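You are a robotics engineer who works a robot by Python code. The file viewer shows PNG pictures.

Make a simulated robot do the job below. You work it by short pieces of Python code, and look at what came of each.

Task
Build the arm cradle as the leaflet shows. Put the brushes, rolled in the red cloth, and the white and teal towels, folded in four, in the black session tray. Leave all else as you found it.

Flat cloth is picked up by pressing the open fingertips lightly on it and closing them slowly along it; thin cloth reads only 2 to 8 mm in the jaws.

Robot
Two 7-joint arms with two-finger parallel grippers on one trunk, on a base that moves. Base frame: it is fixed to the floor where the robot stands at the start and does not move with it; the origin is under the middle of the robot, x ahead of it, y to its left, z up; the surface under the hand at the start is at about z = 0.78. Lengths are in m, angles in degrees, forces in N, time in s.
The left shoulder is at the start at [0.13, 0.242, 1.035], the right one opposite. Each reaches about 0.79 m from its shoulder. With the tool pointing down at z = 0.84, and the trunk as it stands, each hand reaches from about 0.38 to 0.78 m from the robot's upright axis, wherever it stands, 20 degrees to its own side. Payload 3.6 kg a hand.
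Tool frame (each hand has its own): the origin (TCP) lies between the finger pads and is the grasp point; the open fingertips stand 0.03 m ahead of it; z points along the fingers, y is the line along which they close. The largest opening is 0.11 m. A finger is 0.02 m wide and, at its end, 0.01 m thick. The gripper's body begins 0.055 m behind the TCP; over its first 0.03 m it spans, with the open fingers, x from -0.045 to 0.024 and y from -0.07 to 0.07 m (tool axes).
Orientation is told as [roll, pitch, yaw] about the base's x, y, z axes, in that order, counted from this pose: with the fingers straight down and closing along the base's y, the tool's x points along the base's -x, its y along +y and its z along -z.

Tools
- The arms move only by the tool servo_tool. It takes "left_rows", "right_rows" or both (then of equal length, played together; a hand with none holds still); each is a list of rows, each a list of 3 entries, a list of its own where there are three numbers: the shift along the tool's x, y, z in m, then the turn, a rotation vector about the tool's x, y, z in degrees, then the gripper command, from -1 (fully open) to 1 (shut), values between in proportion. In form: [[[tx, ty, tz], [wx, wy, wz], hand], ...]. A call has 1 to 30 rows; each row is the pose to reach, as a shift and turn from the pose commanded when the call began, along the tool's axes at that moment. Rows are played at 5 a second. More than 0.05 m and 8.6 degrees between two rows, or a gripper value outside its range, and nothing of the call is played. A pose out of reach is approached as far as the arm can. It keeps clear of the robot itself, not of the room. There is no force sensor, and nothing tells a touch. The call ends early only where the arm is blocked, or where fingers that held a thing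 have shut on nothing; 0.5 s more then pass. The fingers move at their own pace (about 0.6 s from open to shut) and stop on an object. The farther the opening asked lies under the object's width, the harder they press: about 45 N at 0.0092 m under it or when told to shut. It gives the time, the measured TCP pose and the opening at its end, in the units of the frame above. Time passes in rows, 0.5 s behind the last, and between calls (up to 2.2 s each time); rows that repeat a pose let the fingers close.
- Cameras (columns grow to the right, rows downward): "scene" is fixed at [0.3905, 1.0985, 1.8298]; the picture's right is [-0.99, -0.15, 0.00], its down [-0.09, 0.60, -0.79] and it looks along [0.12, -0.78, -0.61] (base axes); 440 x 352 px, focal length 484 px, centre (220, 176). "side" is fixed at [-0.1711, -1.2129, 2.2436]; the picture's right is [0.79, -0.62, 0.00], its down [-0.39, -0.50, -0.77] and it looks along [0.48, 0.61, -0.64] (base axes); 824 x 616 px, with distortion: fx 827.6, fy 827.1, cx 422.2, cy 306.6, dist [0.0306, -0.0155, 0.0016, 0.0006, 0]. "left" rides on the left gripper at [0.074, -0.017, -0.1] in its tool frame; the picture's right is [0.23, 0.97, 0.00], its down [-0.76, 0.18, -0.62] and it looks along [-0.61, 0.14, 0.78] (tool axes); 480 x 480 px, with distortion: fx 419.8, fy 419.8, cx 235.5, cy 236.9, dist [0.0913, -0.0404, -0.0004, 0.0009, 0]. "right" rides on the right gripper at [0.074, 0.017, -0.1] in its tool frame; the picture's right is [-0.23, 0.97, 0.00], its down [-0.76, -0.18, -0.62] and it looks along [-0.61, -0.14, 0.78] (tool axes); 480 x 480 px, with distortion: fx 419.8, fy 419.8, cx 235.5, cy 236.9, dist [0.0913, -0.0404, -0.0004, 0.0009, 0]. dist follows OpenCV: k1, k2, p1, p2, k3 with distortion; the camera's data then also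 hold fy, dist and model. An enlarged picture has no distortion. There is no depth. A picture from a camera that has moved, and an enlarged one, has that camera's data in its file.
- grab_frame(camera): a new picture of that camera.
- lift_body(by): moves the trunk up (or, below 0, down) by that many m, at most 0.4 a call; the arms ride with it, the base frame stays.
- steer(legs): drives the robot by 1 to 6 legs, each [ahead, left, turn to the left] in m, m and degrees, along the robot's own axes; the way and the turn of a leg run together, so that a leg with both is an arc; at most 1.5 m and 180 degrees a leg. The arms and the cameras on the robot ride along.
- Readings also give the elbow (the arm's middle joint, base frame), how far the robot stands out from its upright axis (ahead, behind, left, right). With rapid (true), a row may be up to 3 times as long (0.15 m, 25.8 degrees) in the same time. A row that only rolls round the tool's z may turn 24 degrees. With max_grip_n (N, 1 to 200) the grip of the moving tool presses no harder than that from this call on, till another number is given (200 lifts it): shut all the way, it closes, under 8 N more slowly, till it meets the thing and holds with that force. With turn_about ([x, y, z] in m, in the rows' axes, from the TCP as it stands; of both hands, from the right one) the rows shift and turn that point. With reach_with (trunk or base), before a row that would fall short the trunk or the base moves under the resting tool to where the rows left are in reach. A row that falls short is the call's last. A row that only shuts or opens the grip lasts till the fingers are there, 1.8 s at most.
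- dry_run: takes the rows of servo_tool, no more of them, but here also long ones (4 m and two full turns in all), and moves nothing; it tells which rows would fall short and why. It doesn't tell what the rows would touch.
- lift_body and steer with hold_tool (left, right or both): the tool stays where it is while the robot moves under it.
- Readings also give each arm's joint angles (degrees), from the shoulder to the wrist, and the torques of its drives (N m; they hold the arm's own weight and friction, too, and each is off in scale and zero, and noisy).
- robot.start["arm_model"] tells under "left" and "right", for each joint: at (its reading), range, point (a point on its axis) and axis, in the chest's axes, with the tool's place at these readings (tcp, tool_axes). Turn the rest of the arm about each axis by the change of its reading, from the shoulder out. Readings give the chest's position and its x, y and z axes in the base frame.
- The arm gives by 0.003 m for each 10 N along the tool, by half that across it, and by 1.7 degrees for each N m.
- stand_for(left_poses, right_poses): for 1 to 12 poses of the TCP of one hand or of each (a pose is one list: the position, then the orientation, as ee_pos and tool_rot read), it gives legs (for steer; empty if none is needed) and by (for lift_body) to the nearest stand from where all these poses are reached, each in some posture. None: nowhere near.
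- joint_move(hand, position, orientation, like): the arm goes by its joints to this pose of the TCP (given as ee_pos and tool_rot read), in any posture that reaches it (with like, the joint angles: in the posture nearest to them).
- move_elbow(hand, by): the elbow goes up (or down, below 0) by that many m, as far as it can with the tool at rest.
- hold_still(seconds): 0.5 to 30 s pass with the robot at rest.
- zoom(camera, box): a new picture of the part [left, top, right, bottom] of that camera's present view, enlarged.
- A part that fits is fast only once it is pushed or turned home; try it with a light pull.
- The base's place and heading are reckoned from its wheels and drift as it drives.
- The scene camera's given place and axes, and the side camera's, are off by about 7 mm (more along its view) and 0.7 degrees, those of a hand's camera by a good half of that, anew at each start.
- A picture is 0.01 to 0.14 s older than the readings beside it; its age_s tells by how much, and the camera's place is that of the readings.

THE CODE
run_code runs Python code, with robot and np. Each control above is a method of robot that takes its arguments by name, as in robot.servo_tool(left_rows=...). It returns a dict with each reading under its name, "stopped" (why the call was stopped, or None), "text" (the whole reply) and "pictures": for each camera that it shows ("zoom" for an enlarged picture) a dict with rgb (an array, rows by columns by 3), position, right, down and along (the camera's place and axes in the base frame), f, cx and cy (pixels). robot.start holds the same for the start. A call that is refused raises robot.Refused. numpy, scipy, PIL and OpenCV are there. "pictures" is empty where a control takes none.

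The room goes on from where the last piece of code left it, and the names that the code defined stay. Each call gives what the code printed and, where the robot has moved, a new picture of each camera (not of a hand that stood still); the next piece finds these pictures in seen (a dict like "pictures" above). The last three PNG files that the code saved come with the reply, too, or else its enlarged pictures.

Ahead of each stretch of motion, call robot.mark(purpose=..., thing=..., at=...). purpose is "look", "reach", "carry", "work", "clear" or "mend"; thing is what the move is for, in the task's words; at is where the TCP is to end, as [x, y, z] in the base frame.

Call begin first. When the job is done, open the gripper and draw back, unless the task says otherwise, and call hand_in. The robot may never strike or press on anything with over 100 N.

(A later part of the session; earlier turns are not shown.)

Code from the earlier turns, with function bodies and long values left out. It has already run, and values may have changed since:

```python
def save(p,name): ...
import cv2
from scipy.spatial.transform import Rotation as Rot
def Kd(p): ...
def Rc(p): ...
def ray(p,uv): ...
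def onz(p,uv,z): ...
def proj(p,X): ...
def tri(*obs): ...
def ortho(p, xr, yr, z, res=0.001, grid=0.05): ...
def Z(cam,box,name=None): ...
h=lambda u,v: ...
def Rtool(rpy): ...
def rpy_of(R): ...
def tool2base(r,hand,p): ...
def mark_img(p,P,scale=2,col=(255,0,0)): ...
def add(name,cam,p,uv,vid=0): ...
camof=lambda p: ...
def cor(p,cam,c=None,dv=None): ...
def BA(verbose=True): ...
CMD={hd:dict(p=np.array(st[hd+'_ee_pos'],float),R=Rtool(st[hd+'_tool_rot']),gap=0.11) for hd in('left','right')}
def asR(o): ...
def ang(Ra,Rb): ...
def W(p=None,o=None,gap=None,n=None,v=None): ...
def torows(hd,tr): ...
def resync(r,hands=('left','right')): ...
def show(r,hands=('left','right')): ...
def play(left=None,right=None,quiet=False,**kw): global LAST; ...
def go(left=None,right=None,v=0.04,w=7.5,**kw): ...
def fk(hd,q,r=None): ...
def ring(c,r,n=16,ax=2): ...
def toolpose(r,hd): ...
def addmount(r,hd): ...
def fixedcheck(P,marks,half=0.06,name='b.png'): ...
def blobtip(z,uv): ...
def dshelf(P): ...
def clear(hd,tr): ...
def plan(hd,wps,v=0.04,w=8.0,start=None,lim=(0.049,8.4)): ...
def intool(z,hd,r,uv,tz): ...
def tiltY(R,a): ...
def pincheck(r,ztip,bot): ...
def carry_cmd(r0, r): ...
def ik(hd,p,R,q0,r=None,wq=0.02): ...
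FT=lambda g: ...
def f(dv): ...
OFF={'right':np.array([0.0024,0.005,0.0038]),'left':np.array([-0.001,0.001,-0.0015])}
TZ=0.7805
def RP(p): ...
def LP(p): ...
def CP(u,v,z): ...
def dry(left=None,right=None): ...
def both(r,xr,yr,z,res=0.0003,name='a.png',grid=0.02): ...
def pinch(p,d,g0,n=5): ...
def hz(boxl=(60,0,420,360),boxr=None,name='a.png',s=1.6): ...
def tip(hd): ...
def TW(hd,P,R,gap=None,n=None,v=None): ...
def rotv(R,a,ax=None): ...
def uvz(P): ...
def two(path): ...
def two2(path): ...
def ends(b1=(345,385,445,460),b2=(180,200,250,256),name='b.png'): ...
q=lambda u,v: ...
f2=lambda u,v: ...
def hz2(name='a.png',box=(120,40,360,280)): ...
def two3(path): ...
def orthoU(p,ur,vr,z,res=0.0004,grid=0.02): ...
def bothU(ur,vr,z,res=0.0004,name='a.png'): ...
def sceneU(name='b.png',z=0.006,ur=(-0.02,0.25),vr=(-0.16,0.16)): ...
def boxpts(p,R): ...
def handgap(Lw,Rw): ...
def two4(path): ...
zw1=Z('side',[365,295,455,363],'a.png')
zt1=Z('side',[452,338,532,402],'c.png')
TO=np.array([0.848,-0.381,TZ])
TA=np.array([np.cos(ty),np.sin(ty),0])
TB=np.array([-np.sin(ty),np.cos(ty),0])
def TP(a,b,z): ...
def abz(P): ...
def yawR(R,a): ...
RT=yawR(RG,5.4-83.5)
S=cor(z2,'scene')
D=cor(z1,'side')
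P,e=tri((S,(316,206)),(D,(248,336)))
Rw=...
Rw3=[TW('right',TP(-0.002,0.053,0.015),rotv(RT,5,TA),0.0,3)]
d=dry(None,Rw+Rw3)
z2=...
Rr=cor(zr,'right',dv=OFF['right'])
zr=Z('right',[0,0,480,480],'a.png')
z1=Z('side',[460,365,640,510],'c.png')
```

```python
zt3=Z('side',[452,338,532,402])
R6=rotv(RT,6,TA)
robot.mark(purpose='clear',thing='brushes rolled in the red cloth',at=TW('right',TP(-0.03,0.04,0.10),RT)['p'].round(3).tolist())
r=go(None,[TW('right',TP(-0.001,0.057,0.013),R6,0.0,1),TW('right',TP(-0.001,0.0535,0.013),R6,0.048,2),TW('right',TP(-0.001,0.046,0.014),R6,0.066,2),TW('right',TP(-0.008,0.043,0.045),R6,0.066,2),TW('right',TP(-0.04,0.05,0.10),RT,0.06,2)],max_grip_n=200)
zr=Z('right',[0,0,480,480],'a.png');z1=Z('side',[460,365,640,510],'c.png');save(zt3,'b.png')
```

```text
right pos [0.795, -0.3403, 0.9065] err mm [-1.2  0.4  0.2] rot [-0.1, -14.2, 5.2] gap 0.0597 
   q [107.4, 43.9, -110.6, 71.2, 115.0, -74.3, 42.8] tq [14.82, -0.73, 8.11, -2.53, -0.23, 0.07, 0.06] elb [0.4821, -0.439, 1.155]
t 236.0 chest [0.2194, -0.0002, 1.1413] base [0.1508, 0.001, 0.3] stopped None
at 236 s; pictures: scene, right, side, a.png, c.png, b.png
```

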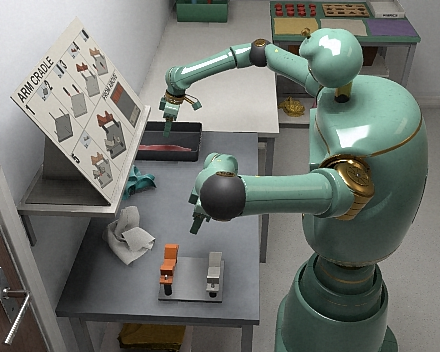

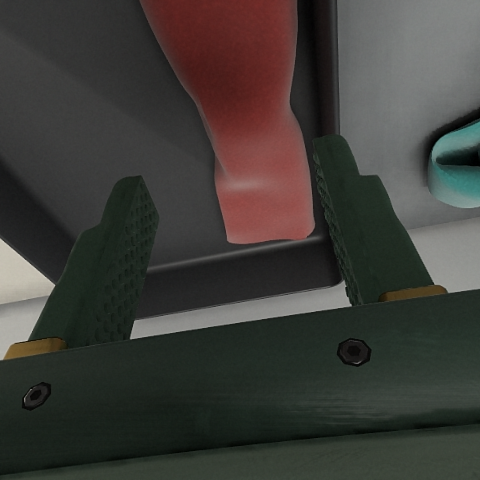

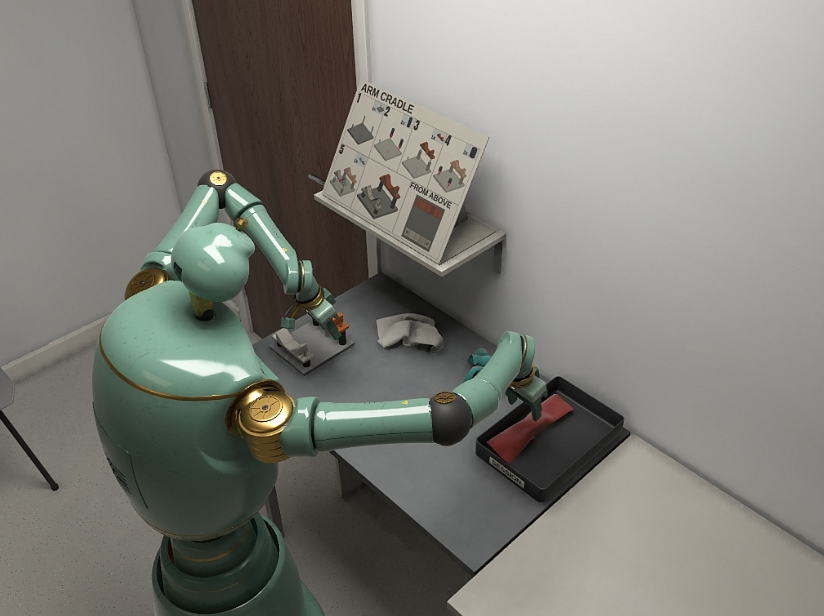

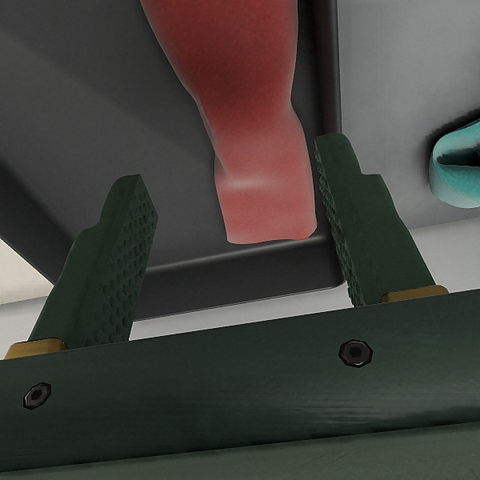

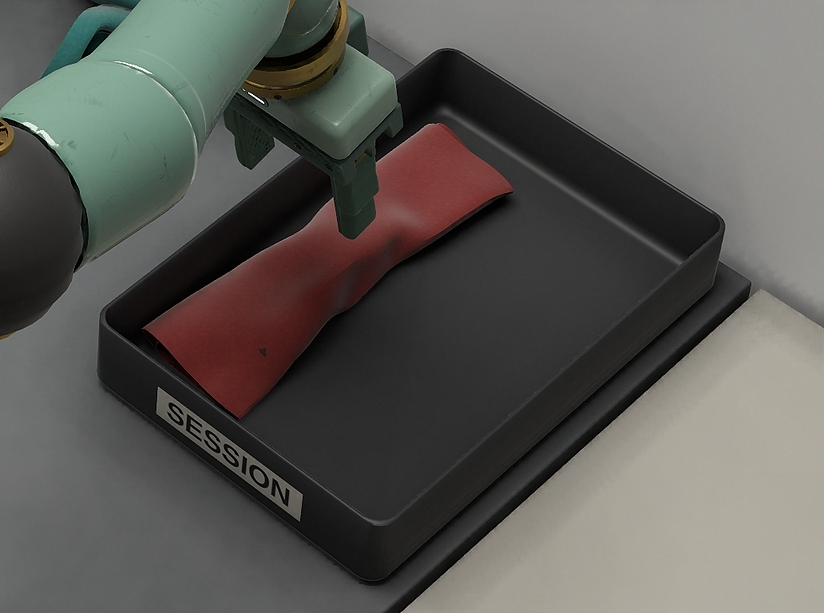

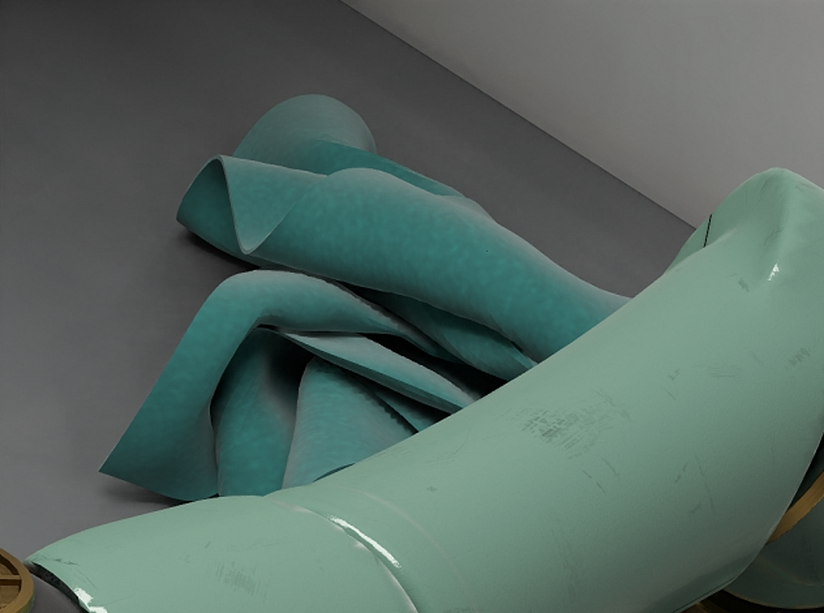

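```python
zt2=Z('scene',[115,160,165,200]);save(cv2.convertScaleAbs(cv2.resize(zt2['rgb'],None,fx=2.5,fy=2.5,interpolation=cv2.INTER_CUBIC),alpha=1.5),'a.png')
zw2=Z('scene',[88,203,168,267]);save(cv2.convertScaleAbs(cv2.resize(zw2['rgb'],None,fx=2.5,fy=2.5,interpolation=cv2.INTER_CUBIC),alpha=1.3),'b.png')
zl=Z('left',[20,140,300,320]);save(cv2.resize(zl['rgb'],None,fx=2,fy=2,interpolation=cv2.INTER_CUBIC),'c.png');zlw=zl
print(zl['rgb'].shape)
```

```text
(480, 480, 3)
at 236 s; pictures: a.png, b.png, c.png
```

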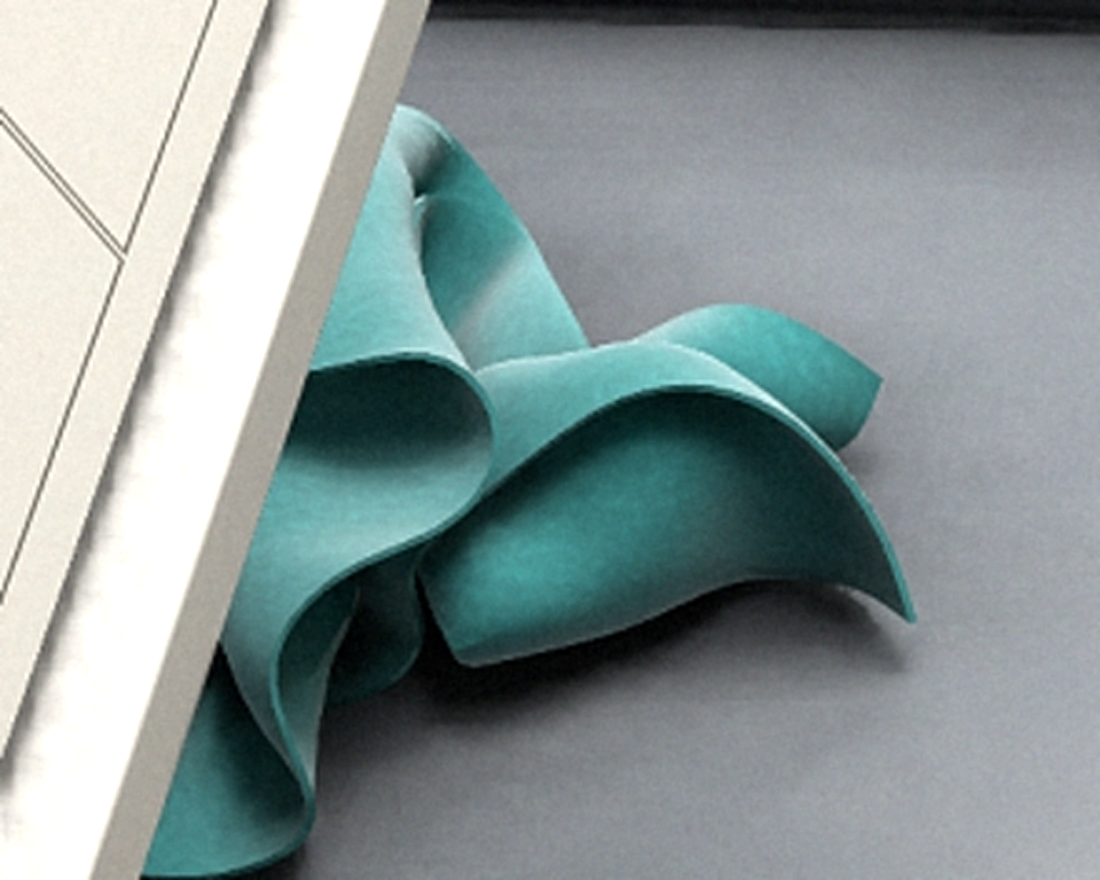

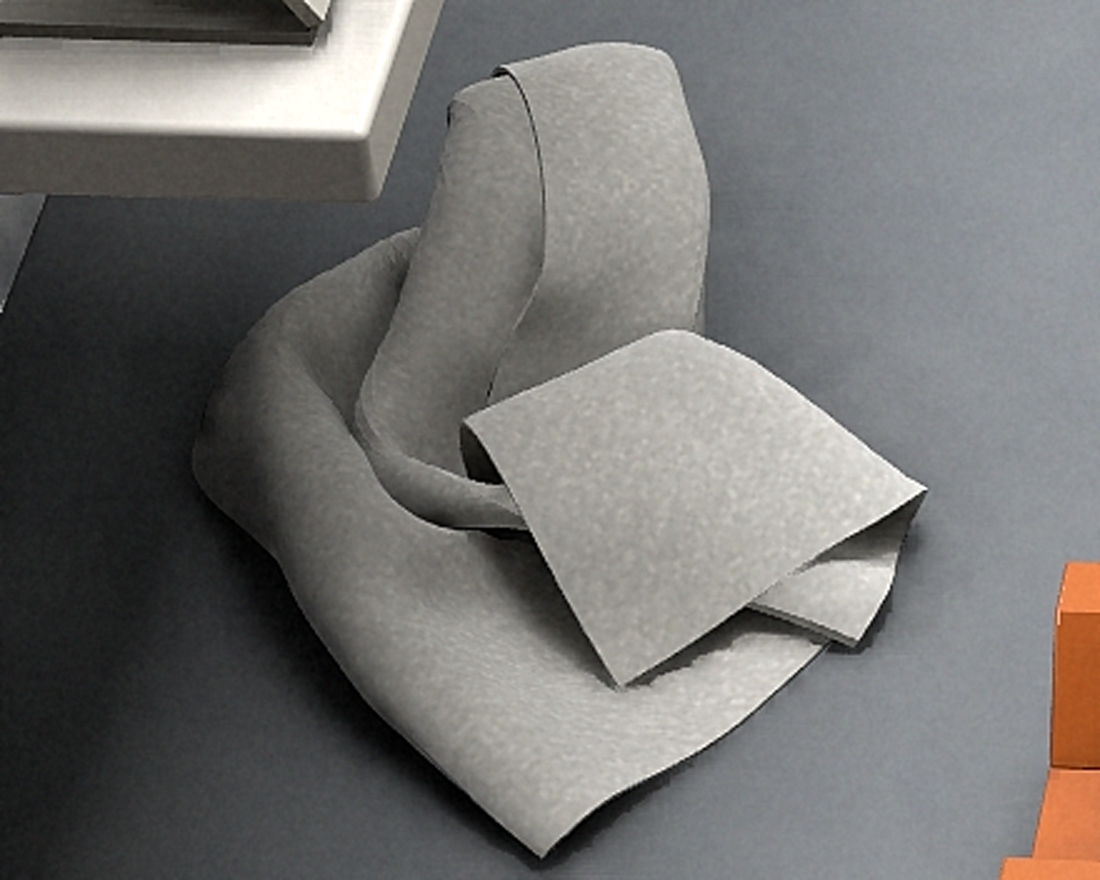

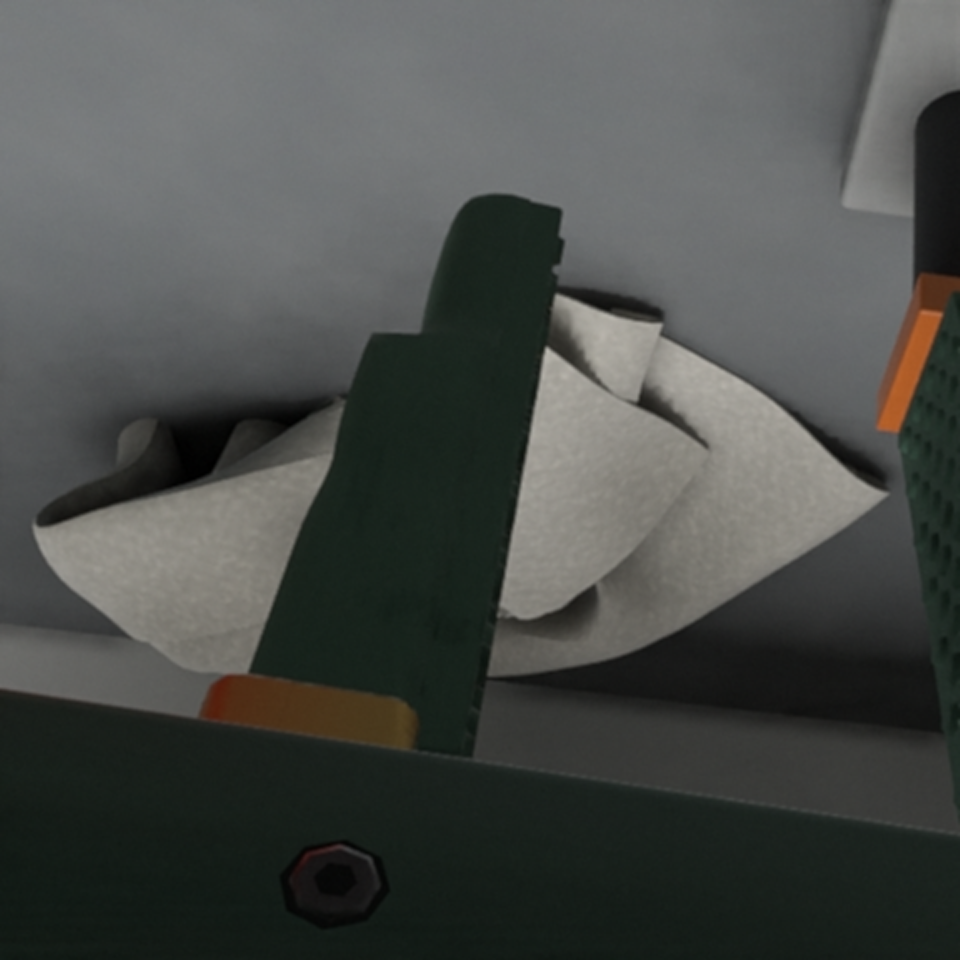

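```python
SW=cor(zw2,'scene');LW=cor(zlw,'left',dv=OFF['left']);DW=cor(zw1,'side');ST=cor(zt2,'scene');DT=cor(zt3,'side')
def s(uv,k): return ((uv[0]+.5)/k-.5,(uv[1]+.5)/k-.5)
def T(*a):
    P,e=tri(*a);return np.round(P-[0,0,TZ],4),e
print('C1',T((SW,s((620,686),2.5)),(LW,s((707,449),2))))
print('P2',T((SW,s((542,857),2.5)),(LW,s((888,491),2))),T((SW,s((542,857),2.5)),(DW,(108,232))))
print('P3',T((SW,s((926,489),2.5)),(DW,(187,483))))
print('P4',T((SW,s((857,645),2.5)),(DW,(119,412)),(LW,s((662,320),2))))
print('P5',T((SW,s((466,422),2.5)),(DW,(400,232))))
print('K1',T((ST,s((915,620),2.5)),(DT,(99,472))))
print('Ktop',T((ST,s((690,390),2.5)),(DT,(235,275))))
print('Kb',T((ST,s((760,582),2.5)),(DT,(200,498))))
print('K2',T((ST,s((881,378),2.5)),(cor(zt1,'side'),(279,535))))
for uv in [(712,472),(597,485),(597,517),(423,468)]: print(uv,onz(DW,uv,TZ+0.004).round(3),onz(DW,uv,TZ+0.02).round(3))
for uv in [(458,488),(442,457),(178,218),(600,510)]: print(uv,onz(cor(zt1,'side'),uv,TZ+0.004).round(3),onz(cor(zt1,'side'),uv,TZ+0.02).round(3))
save(cv2.convertScaleAbs(zw1['rgb'],alpha=1.8),'a.png');save(cv2.convertScaleAbs(zt1['rgb'],alpha=1.8),'b.png')
```

```text
C1 (array([0.7936, 0.1763, 0.0044]), [0.0002, 0.0002])
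P2 (array([0.7958, 0.225 , 0.005 ]), [0.0006, 0.0006]) (array([0.7948, 0.2244, 0.0029]), [0.0012, 0.0012])
P3 (array([0.7421, 0.1137, 0.0081]), [0.0005, 0.0005])
P4 (array([0.7476, 0.1561, 0.0033]), [0.0006, 0.0004, 0.0007])
P5 (array([0.8368, 0.1356, 0.0372]), [0.0007, 0.0007])
K1 (array([ 0.7988, -0.118 ,  0.0093]), [0.0002, 0.0002])
Ktop (array([ 0.836 , -0.1201,  0.0529]), [0.0058, 0.0058])
Kb (array([ 0.8249, -0.1329, -0.0011]), [0.0044, 0.0044])
K2 (array([ 0.8165, -0.1685,  0.0153]), [0.0008, 0.0008])
(712, 472) [0.865 0.025 0.784] [0.854 0.011 0.8  ]
(597, 485) [0.836 0.041 0.784] [0.825 0.028 0.8  ]
(597, 517) [0.827 0.031 0.784] [0.816 0.017 0.8  ]
(423, 468) [0.801 0.079 0.784] [0.791 0.065 0.8  ]
(458, 488) [ 0.87  -0.177  0.784] [ 0.859 -0.188  0.8  ]
(442, 457) [ 0.875 -0.166  0.784] [ 0.863 -0.177  0.8  ]
(178, 218) [ 0.881 -0.054  0.784] [ 0.87  -0.067  0.8  ]
(600, 510) [ 0.893 -0.206  0.785] [ 0.882 -0.217  0.8  ]
at 236 s; pictures: a.png, b.png
```

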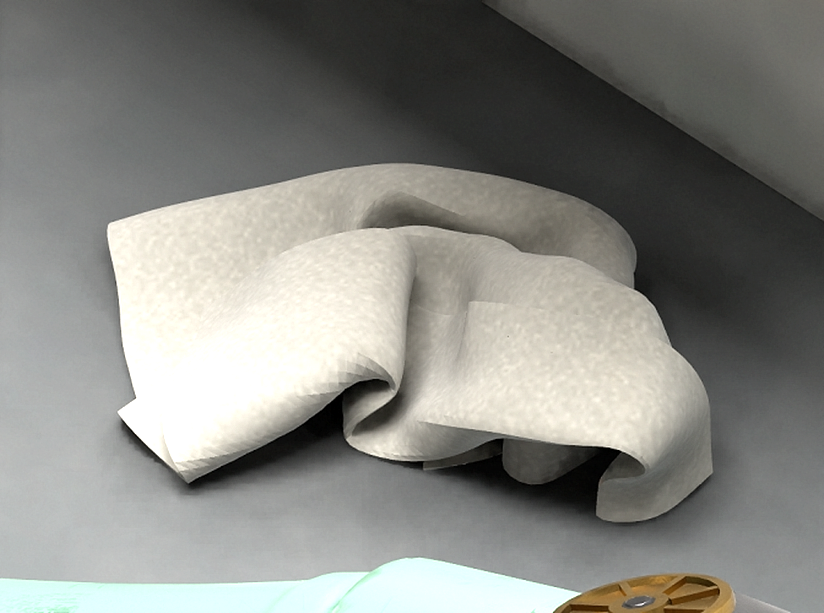

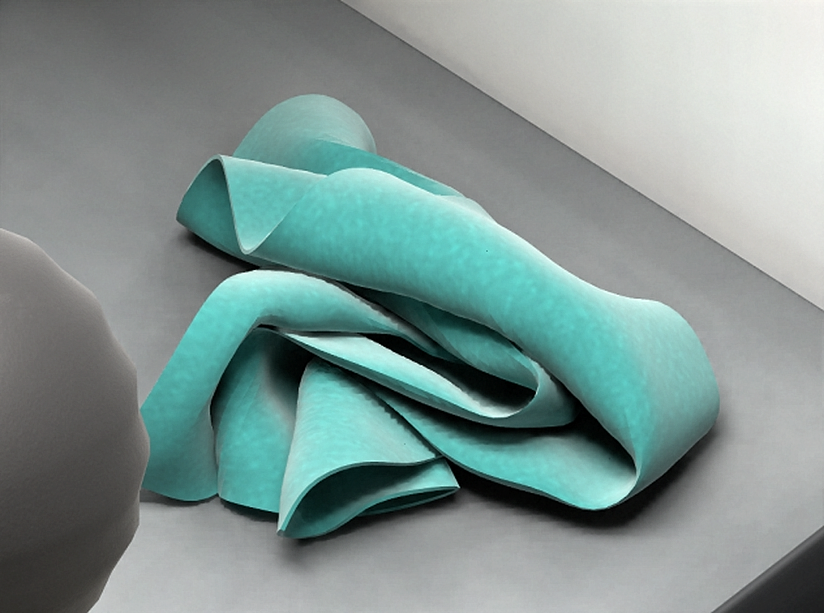

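```python
def Ryt(yaw,tilt,roll=0):
    # hand with heading yaw, wrist leaning to the camera side by tilt; roll about tool z
    R=Rtool([0,0,0]);R=Rot.from_rotvec([0,-np.radians(tilt),0]).as_matrix()@R
    R=R@Rot.from_rotvec([0,0,np.radians(roll)]).as_matrix()
    return yawR(R,yaw)
K1=np.array([0.7988,-0.118,TZ+0.0093])
RK=Ryt(-18,40);print(RK[:,2],rpy_of(RK))
G1=np.array([0.817,-0.126,TZ+0.0095])
Rw=[TW('right',[0.775,-0.22,TZ+0.095],Ryt(-7,28),0.05,4),TW('right',G1-0.065*RK[:,2],RK,0.036,4)]
d=dry(None,Rw+[TW('right',G1,RK,0.036)]);print(clear('right',plan('right',Rw)),handgap(None,Rw))
if 'every row' in d['text']:
    robot.mark(purpose='reach',thing='teal towel',at=TW('right',G1,RK)['p'].round(3).tolist())
    r=go(None,Rw)
    zr=Z('right',[0,0,480,480]);save(cv2.convertScaleAbs(cv2.resize(zr['rgb'],None,fx=2,fy=2,interpolation=cv2.INTER_CUBIC),alpha=1.5),'a.png')
```

```text
[ 0.61132734 -0.1986323  -0.76604444] [-1.59027734e-15 -4.00000000e+01 -1.80000000e+01]
every row is in reach
[0.19  0.164 0.142 0.125 0.112 0.106 0.11  0.121] [0.34  0.305 0.271 0.237 0.208 0.174 0.138 0.101]
right pos [0.7573, -0.1114, 0.8596] err mm [-1.6  0.7  0.1] rot [-0.1, -39.9, -17.8] gap 0.0357 
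   q [105.7, 16.7, -121.0, 93.1, 73.3, -81.6, 134.8] tq [15.25, 0.63, 7.63, -2.2, -0.65, -0.48, 0.15] elb [0.5451, -0.3081, 1.1469]
t 238.2 chest [0.2194, -0.0003, 1.141] base [0.1508, 0.001, 0.3] stopped None
at 238 s; pictures: scene, right, side, a.png
```

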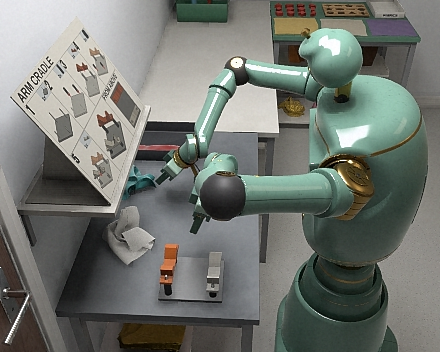

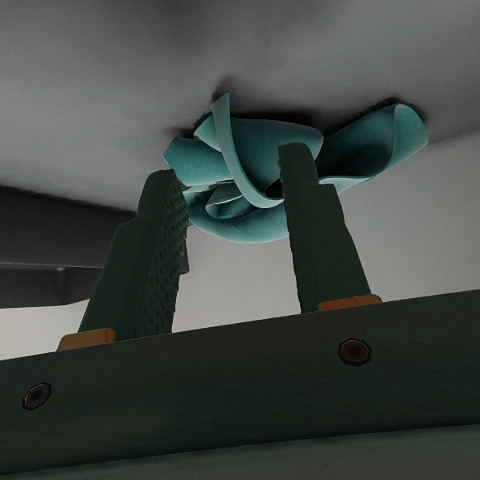

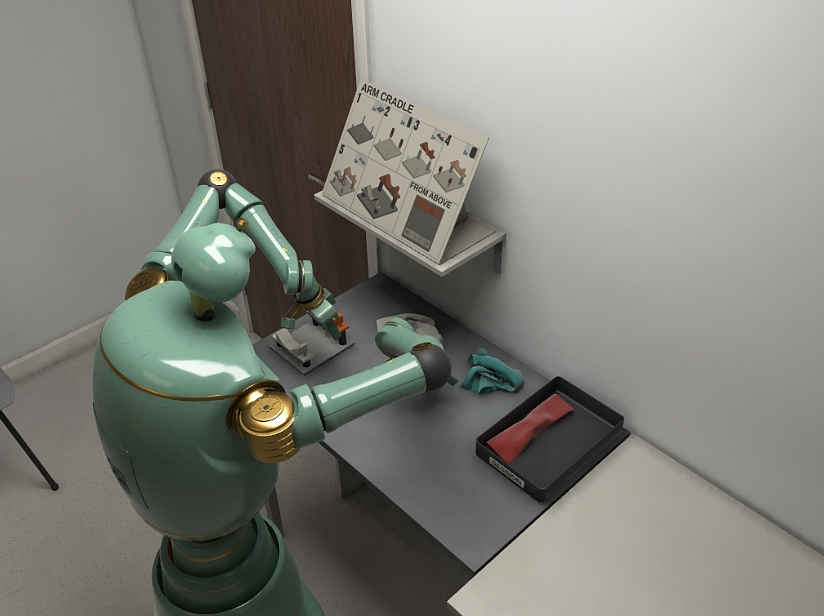

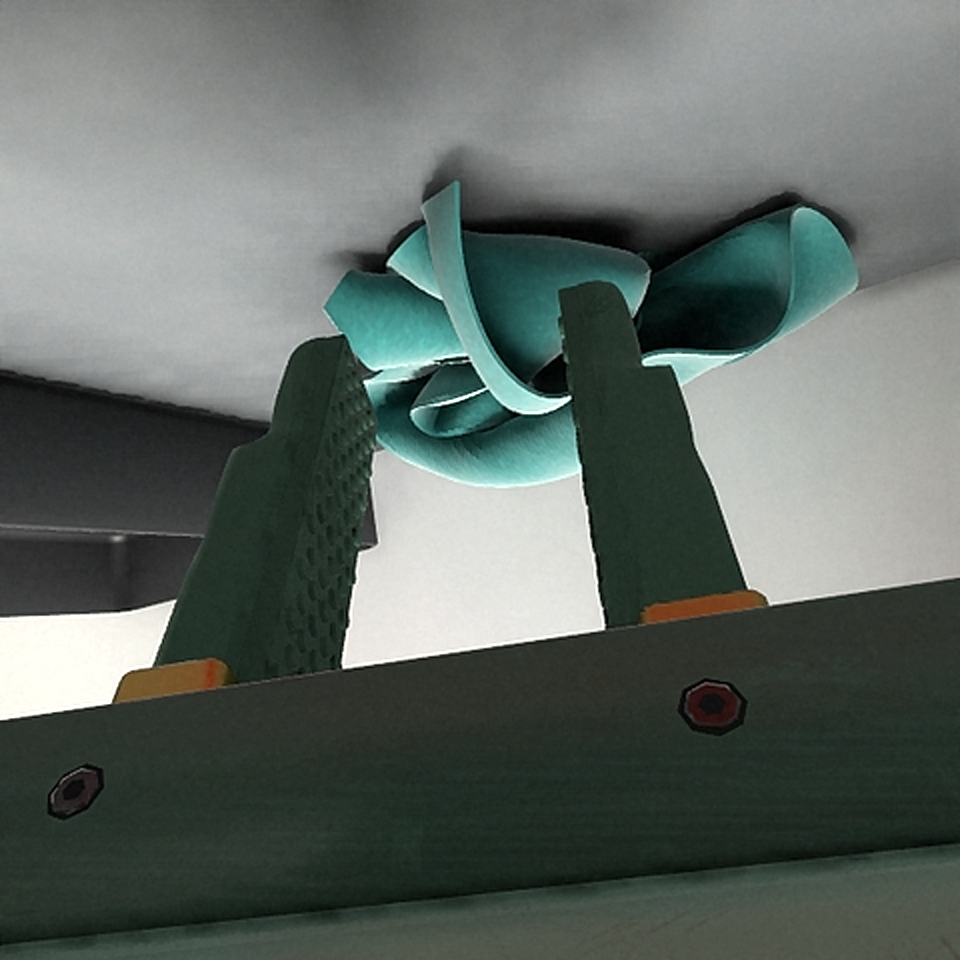

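```python
Rr=cor(zr,'right',dv=OFF['right'])
print('K1',T((Rr,s((458,181),2)),(ST,s((915,620),2.5))),T((Rr,s((458,181),2)),(DT,(99,472))))
def curve3(pa,ca,pb,cb,n=200):
    # for each point of curve a find best point on curve b
    cb=np.array(cb,float);t=np.linspace(0,len(cb)-1,n);B=np.stack([np.interp(t,np.arange(len(cb)),cb[:,i]) for i in(0,1)],1)
    out=[]
    for a in ca:
        res=[tri((pa,a),(pb,tuple(b))) for b in B];i=int(np.argmin([max(e) for P,e in res]));out.append((res[i][0],max(res[i][1])))
    return out
e1=curve3(Rr,[s(q,2) for q in[(462,230),(468,280),(483,330),(510,375),(545,396)]],ST,[s(q,2.5) for q in[(915,620),(885,540),(850,475),(800,425),(750,397),(690,388),(630,402),(560,445)]])
for P,e in e1: print('e1',(P-[0,0,TZ]).round(4),e)
e2=curve3(Rr,[s(q,2) for q in[(440,193),(422,207)]],ST,[s(q,2.5) for q in[(915,620),(880,597),(830,583),(770,580)]])
for P,e in e2: print('e2',(P-[0,0,TZ]).round(4),e)
```

```text
K1 (array([ 0.7991, -0.1182,  0.0099]), [0.0004, 0.0004]) (array([ 0.7984, -0.1184,  0.0103]), [0.0004, 0.0004])
e1 [ 0.8027 -0.1209  0.0195] 0.0001
e1 [ 0.807  -0.1232  0.0288] 0.0001
e1 [ 0.8585 -0.1443  0.0191] 0.0
e1 [ 0.8314 -0.127   0.0441] 0.0001
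e1 [ 0.8294 -0.118   0.052 ] 0.0005
e2 [ 0.8072 -0.1268  0.006 ] 0.0
e2 [ 0.8276 -0.1422 -0.0056] 0.0
at 238 s; pictures: none, as the robot has not moved
```

```python
RK=Ryt(-28,41);G1=np.array([0.8155,-0.130,TZ+0.0095])
Rw=[TW('right',G1-0.03*RK[:,2],RK,0.032,3),TW('right',G1,RK,0.030,3),TW('right',G1,RK,0.012,2),TW('right',G1,RK,0.0,1),TW('right',G1,RK,0.0,1)]
d=dry(None,Rw)
r=go(None,Rw)
zr=Z('right',[100,40,380,320]);save(cv2.convertScaleAbs(cv2.resize(zr['rgb'],None,fx=2,fy=2,interpolation=cv2.INTER_CUBIC),alpha=1.5),'a.png');Z('scene',[115,155,175,203],'b.png')
```

```text
every row is in reach
right pos [0.7974, -0.1257, 0.8091] err mm [-0.7  0.1 -0.2] rot [0.1, -40.9, -27.8] gap 0.002 
   q [97.2, 10.6, -121.1, 74.0, 72.6, -79.2, 134.9] tq [15.59, 0.02, 6.93, -2.23, -0.78, -0.4, 0.14] elb [0.548, -0.2749, 1.1019]
t 241.3 chest [0.2195, -0.0001, 1.141] base [0.1508, 0.001, 0.3] stopped None
at 241 s; pictures: scene, right, side, a.png, b.png
```

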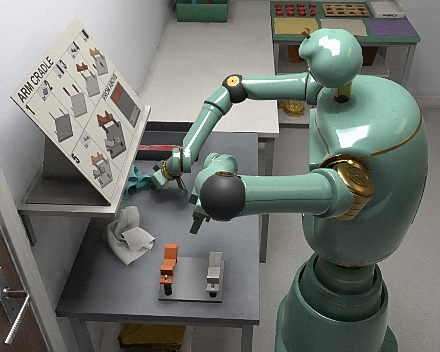

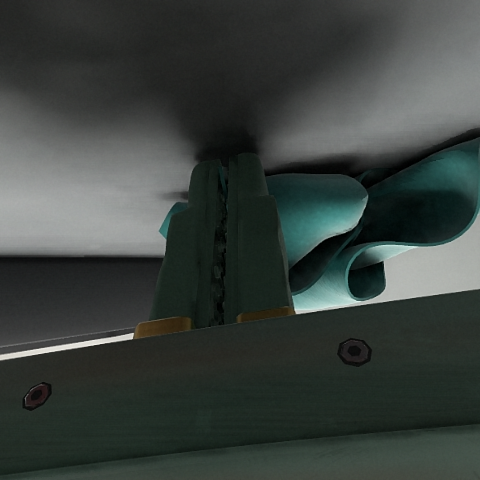

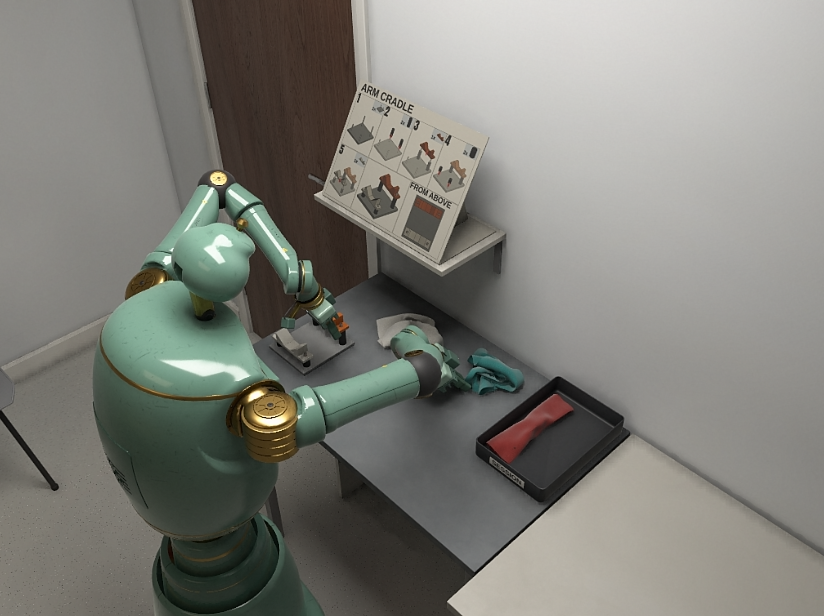

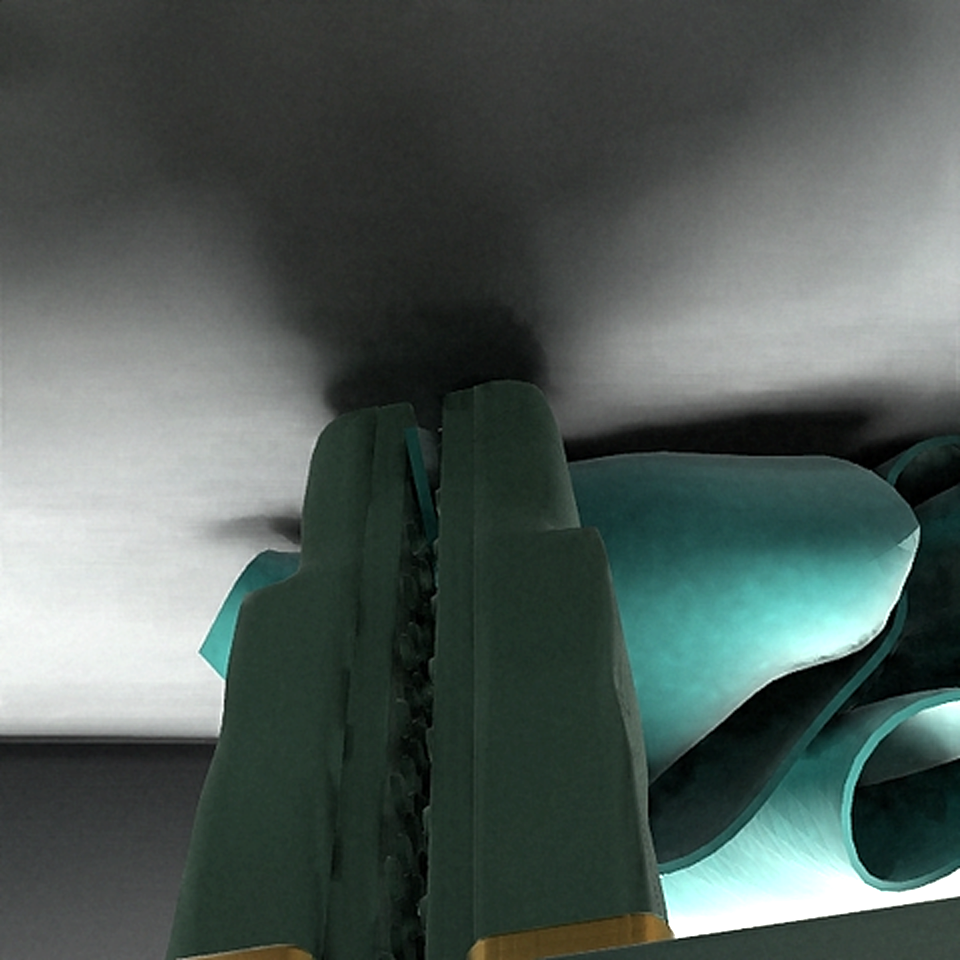

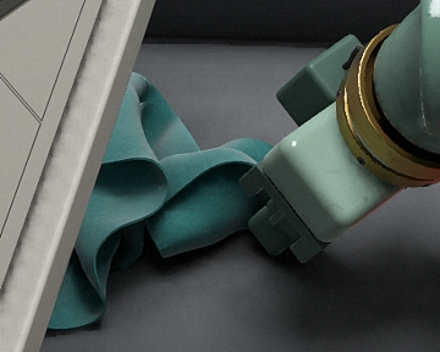

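```python
print([ (j['range']) for j in robot.start['arm_model']['right']['joints']] if 'joints' in robot.start['arm_model']['right'] else robot.start['arm_model']['right'].keys())
X,Y=np.array([1.,0,0]),np.array([0,1.,0])
RR0=Rtool([0,0,90]);RL0=Rtool([0,0,-90])
RH=rotv(RR0,-40,Y)
def slerp(A,B,t): return A@Rot.from_rotvec(Rot.from_matrix(A.T@B).as_rotvec()*t).as_matrix()
Rw=[TW('right',[0.79,-0.135,TZ+0.06],RK,0.0,2),TW('right',[0.71,-0.15,TZ+0.22],slerp(RK,RH,0.5),0.0,7),TW('right',[0.65,-0.15,TZ+0.375],RH,0.0,7)]
d=dry(None,Rw);print(clear('right',plan('right',Rw)),handgap(None,Rw))
```

```text
dict_keys(['at', 'range', 'point', 'axis', 'slides', 'tcp', 'tool_axes'])
every row is in reach
[0.12  0.108 0.107 0.109 0.115 0.116 0.123 0.122 0.118 0.114 0.111 0.11
 0.111 0.115 0.121 0.129] [0.101 0.1   0.104 0.108 0.119 0.132 0.135 0.133 0.137 0.144 0.152 0.161
 0.176 0.191 0.202 0.214]
at 241 s; pictures: scene, side
```

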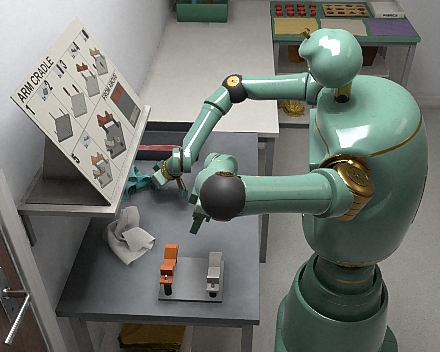

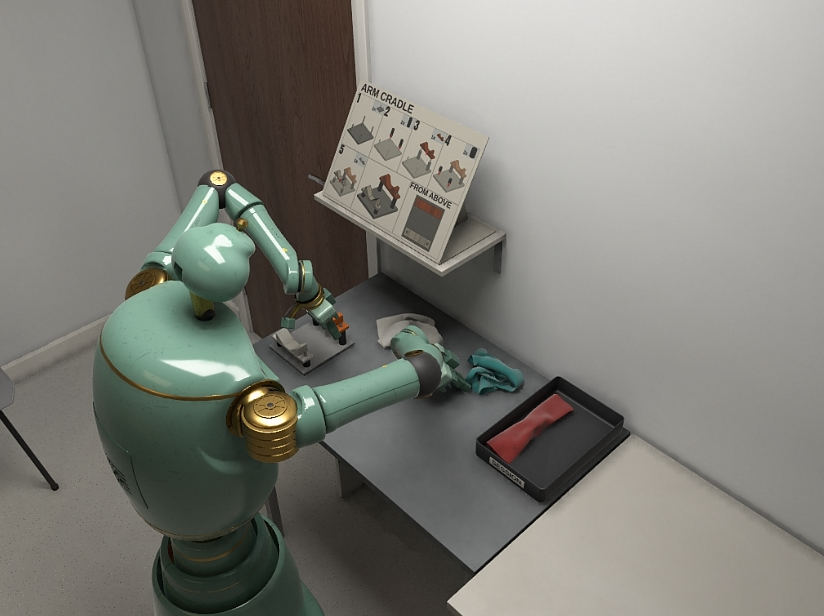

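```python
print(robot.start['arm_model']['right']['range'])
robot.mark(purpose='work',thing='teal towel',at=Rw[-1]['p'].round(3).tolist())
r=go(None,Rw)
def zoomat(cam,P,half,name=None,k=1,alpha=1.0):
    full=robot.grab_frame(camera=cam)['pictures'][cam];H,Wd=full['rgb'].shape[:2]
    c=cor(full,cam) if cam in('scene','side') else cor(full,cam,dv=OFF[cam])
    uv=proj(c,np.array([P]))[0];dist=(np.array(P)-c['position'])@np.array(c['along']);h=half*full['f']/dist
    w=h*Wd/H;z=Z(cam,[max(0,uv[0]-w),max(0,uv[1]-h),min(Wd,uv[0]+w),min(H,uv[1]+h)])
    if name: save(cv2.convertScaleAbs(cv2.resize(z['rgb'],None,fx=k,fy=k,interpolation=cv2.INTER_CUBIC),alpha=alpha),name)
    return cor(z,cam) if cam in('scene','side') else cor(z,cam,dv=OFF[cam])
SS=zoomat('scene',[0.65,-0.15,0.97],0.2,'a.png',2.5,1.4);DD=zoomat('side',[0.65,-0.15,0.97],0.2,'b.png',1.3,1.5)
```

```text
[[-66.0, 170.0], [-23.0, 147.0], [-147.0, 147.0], [2.0, 144.0], [-164.0, 164.0], [-164.0, 164.0], [-172.0, 172.0]]
right pos [0.6298, -0.1547, 1.1755] err mm [-0.9  0.3  0.3] rot [-40.0, -0.2, 90.2] gap 0.002 
   q [146.7, 42.3, -103.0, 123.4, 117.4, -95.6, 19.6] tq [10.02, -2.02, 6.66, -5.08, -0.77, -0.31, 0.05] elb [0.417, -0.4311, 1.3129]
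t 245.1 chest [0.2191, 0.0, 1.1418] base [0.1508, 0.001, 0.3] stopped None
at 246 s; pictures: scene, right, side, a.png, b.png
```

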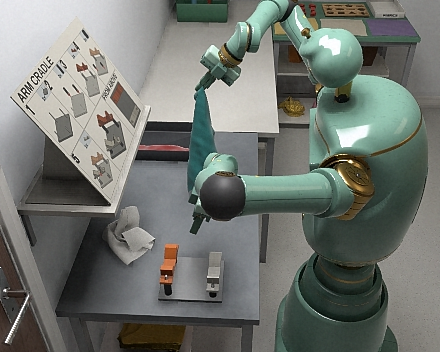

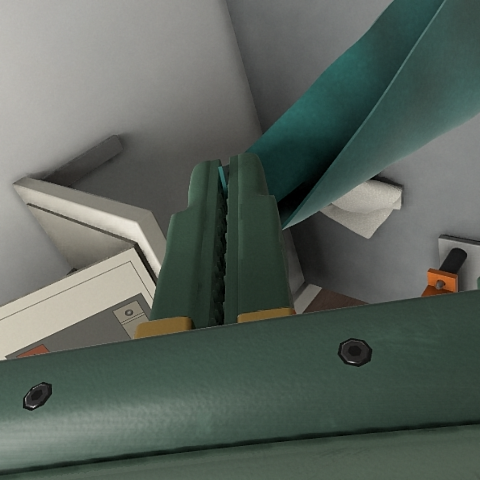

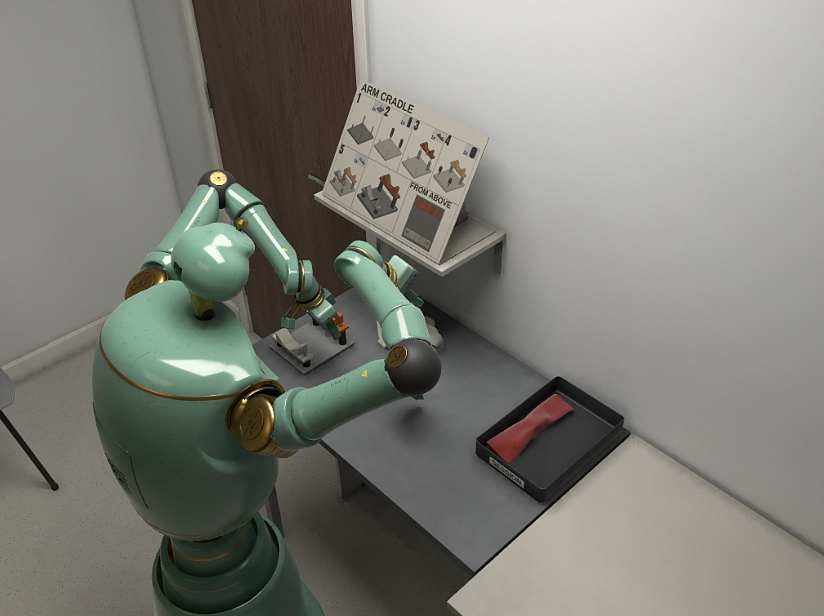

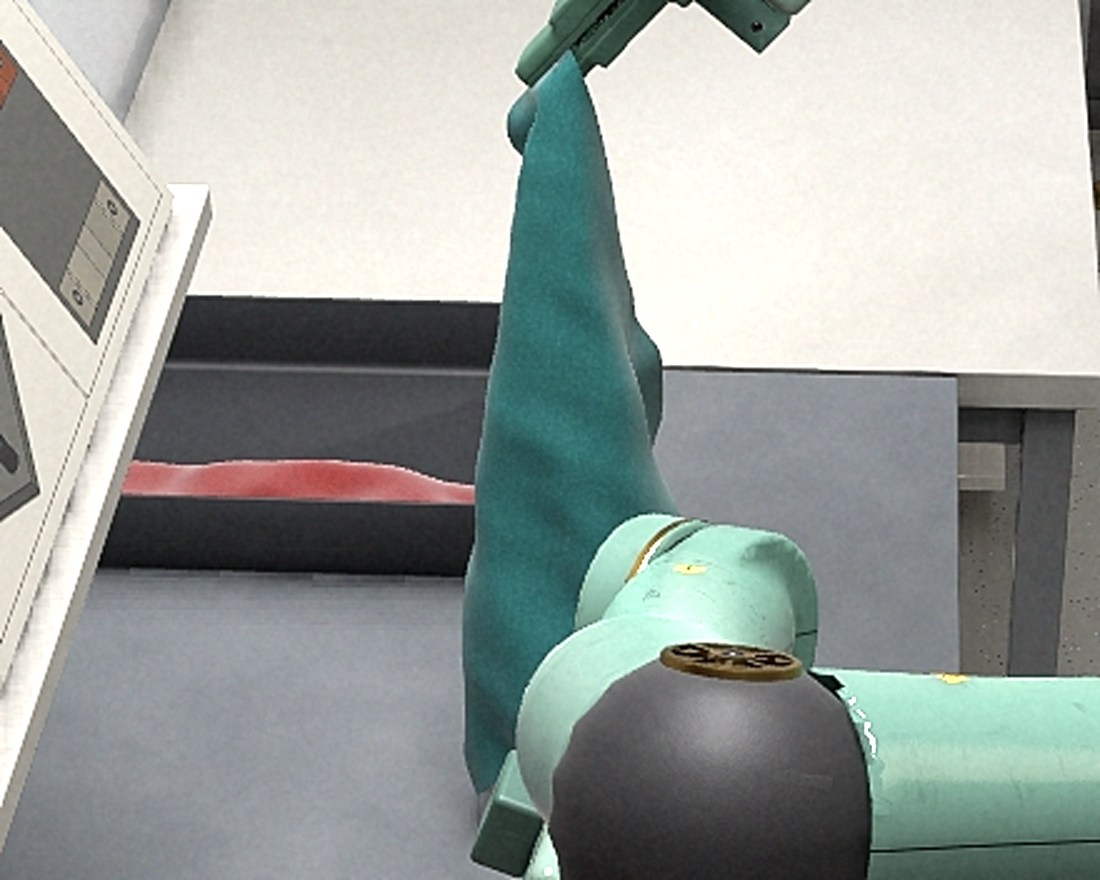

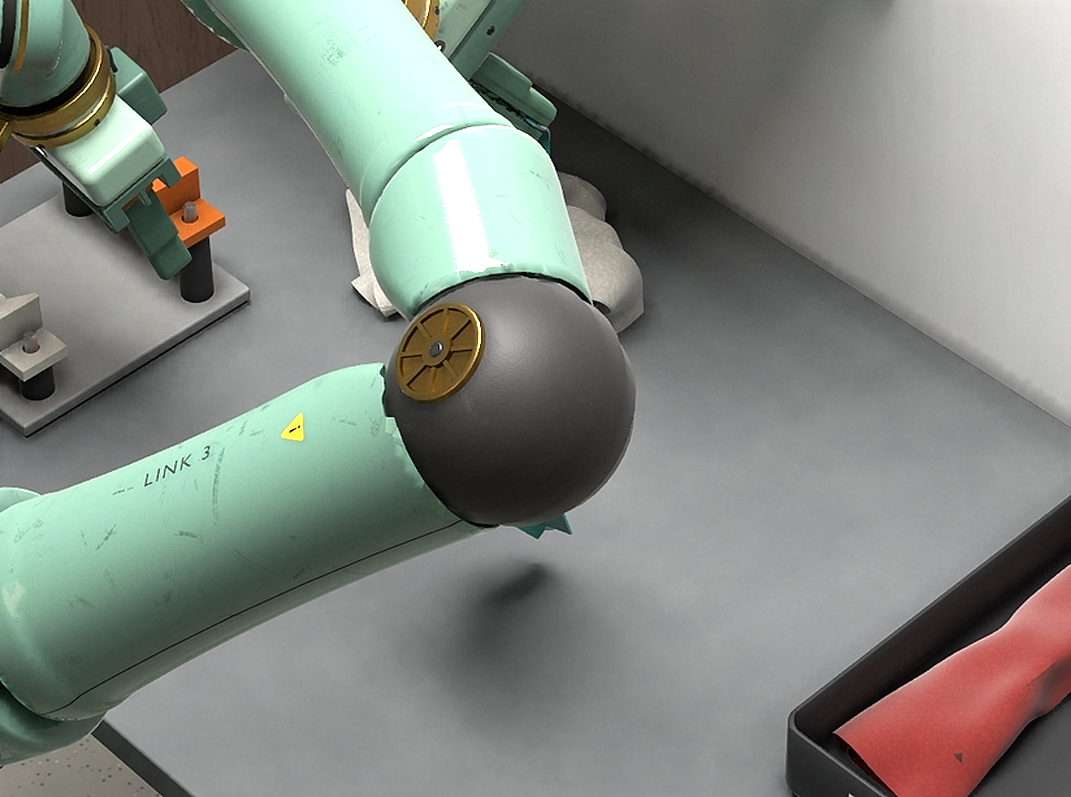

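```python
def handpts(hd,p,R,g=0.04):
    sg=1 if hd=='right' else -1
    f=np.array([[x,y,z] for x in(-.01,.01) for y in(-g/2-.01,g/2+.01) for z in(.03,0,-.05)])
    cam=np.array([0.078,0.017*sg,-0.11])+np.array([[x,y,z] for x in(-.02,.02) for y in(-.02,.02) for z in(-.02,.02)])
    return np.vstack([boxpts(p,R),p+np.vstack([f,cam])@R.T])+OFF[hd]
def boxd(P,lo,hi): return np.linalg.norm(np.maximum(0,np.maximum(np.array(lo)-P,P-np.array(hi))),axis=1).min()
def env(hd,wps):
    out=[]
    for p,R,g in plan(hd,wps):
        P=handpts(hd,p,R,g);Q=np.stack([(P-TO)@TA,(P-TO)@TB,P[:,2]-TZ],1)
        walls=min(boxd(Q,(-.15,-.099,0),(-.144,.099,.05)),boxd(Q,(.14,-.099,0),(.15,.099,.05)),boxd(Q,(-.15,-.099,0),(.15,-.093,.05)),boxd(Q,(-.15,.093,0),(.15,.099,.05)))
        out.append([boxd(P,(0.505,0.16,0.7),(0.695,0.335,0.875)),P[:,2].min()-TZ,walls,dshelf(P).min()])
    o=np.array(out);print(hd,'min cradle %.3f table %.3f tray %.3f shelf %.3f'%tuple(o.min(0)));return o
RS=rotv(RL0,-65,X);print(RS.round(2))
R0=CMD['left']['R']
Lw=[TW('left',[0.61,0.08,0.945],slerp(R0,RS,0.5),0.04,7),TW('left',[0.61,0.0,0.945],RS,0.04,7)]
d=dry(Lw);o=env('left',Lw);print(handgap(Lw,None))
if 'every row' in d['text'] and o[:,0].min()>0.02:
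    robot.mark(purpose='reach',thing='teal towel',at=Lw[-1]['p'].round(3).tolist())
    r=go(Lw,None)
    SS=zoomat('scene',[0.65,-0.15,0.97],0.2,'a.png',2.5,1.4)
    zl=Z('left',[0,0,480,480]);save(cv2.convertScaleAbs(cv2.resize(zl['rgb'][::-1,::-1],None,fx=2,fy=2,interpolation=cv2.INTER_CUBIC),alpha=1.4),'b.png')
```

```text
[[-0.    1.    0.  ]
 [ 0.42  0.   -0.91]
 [-0.91 -0.   -0.42]]
every row is in reach
left min cradle 0.022 table 0.116 tray 0.321 shelf 0.102
[0.224 0.221 0.216 0.213 0.212 0.211 0.208 0.208 0.209 0.211 0.213 0.216
 0.22  0.224]
left pos [0.6091, 0.0262, 0.9596] err mm [0.1 0.  0.4] rot [0.2, -65.1, -90.0] gap 0.04 
   q [87.8, 46.6, -92.0, 111.9, 134.8, -33.1, -47.5] tq [12.01, 0.78, 8.74, 0.9, 0.33, 0.5, 0.1] elb [0.4679, 0.4481, 1.083]
t 251.5 chest [0.219, -0.0, 1.1413] base [0.1508, 0.001, 0.3] stopped None
at 251 s; pictures: scene, left, side, a.png, b.png
```

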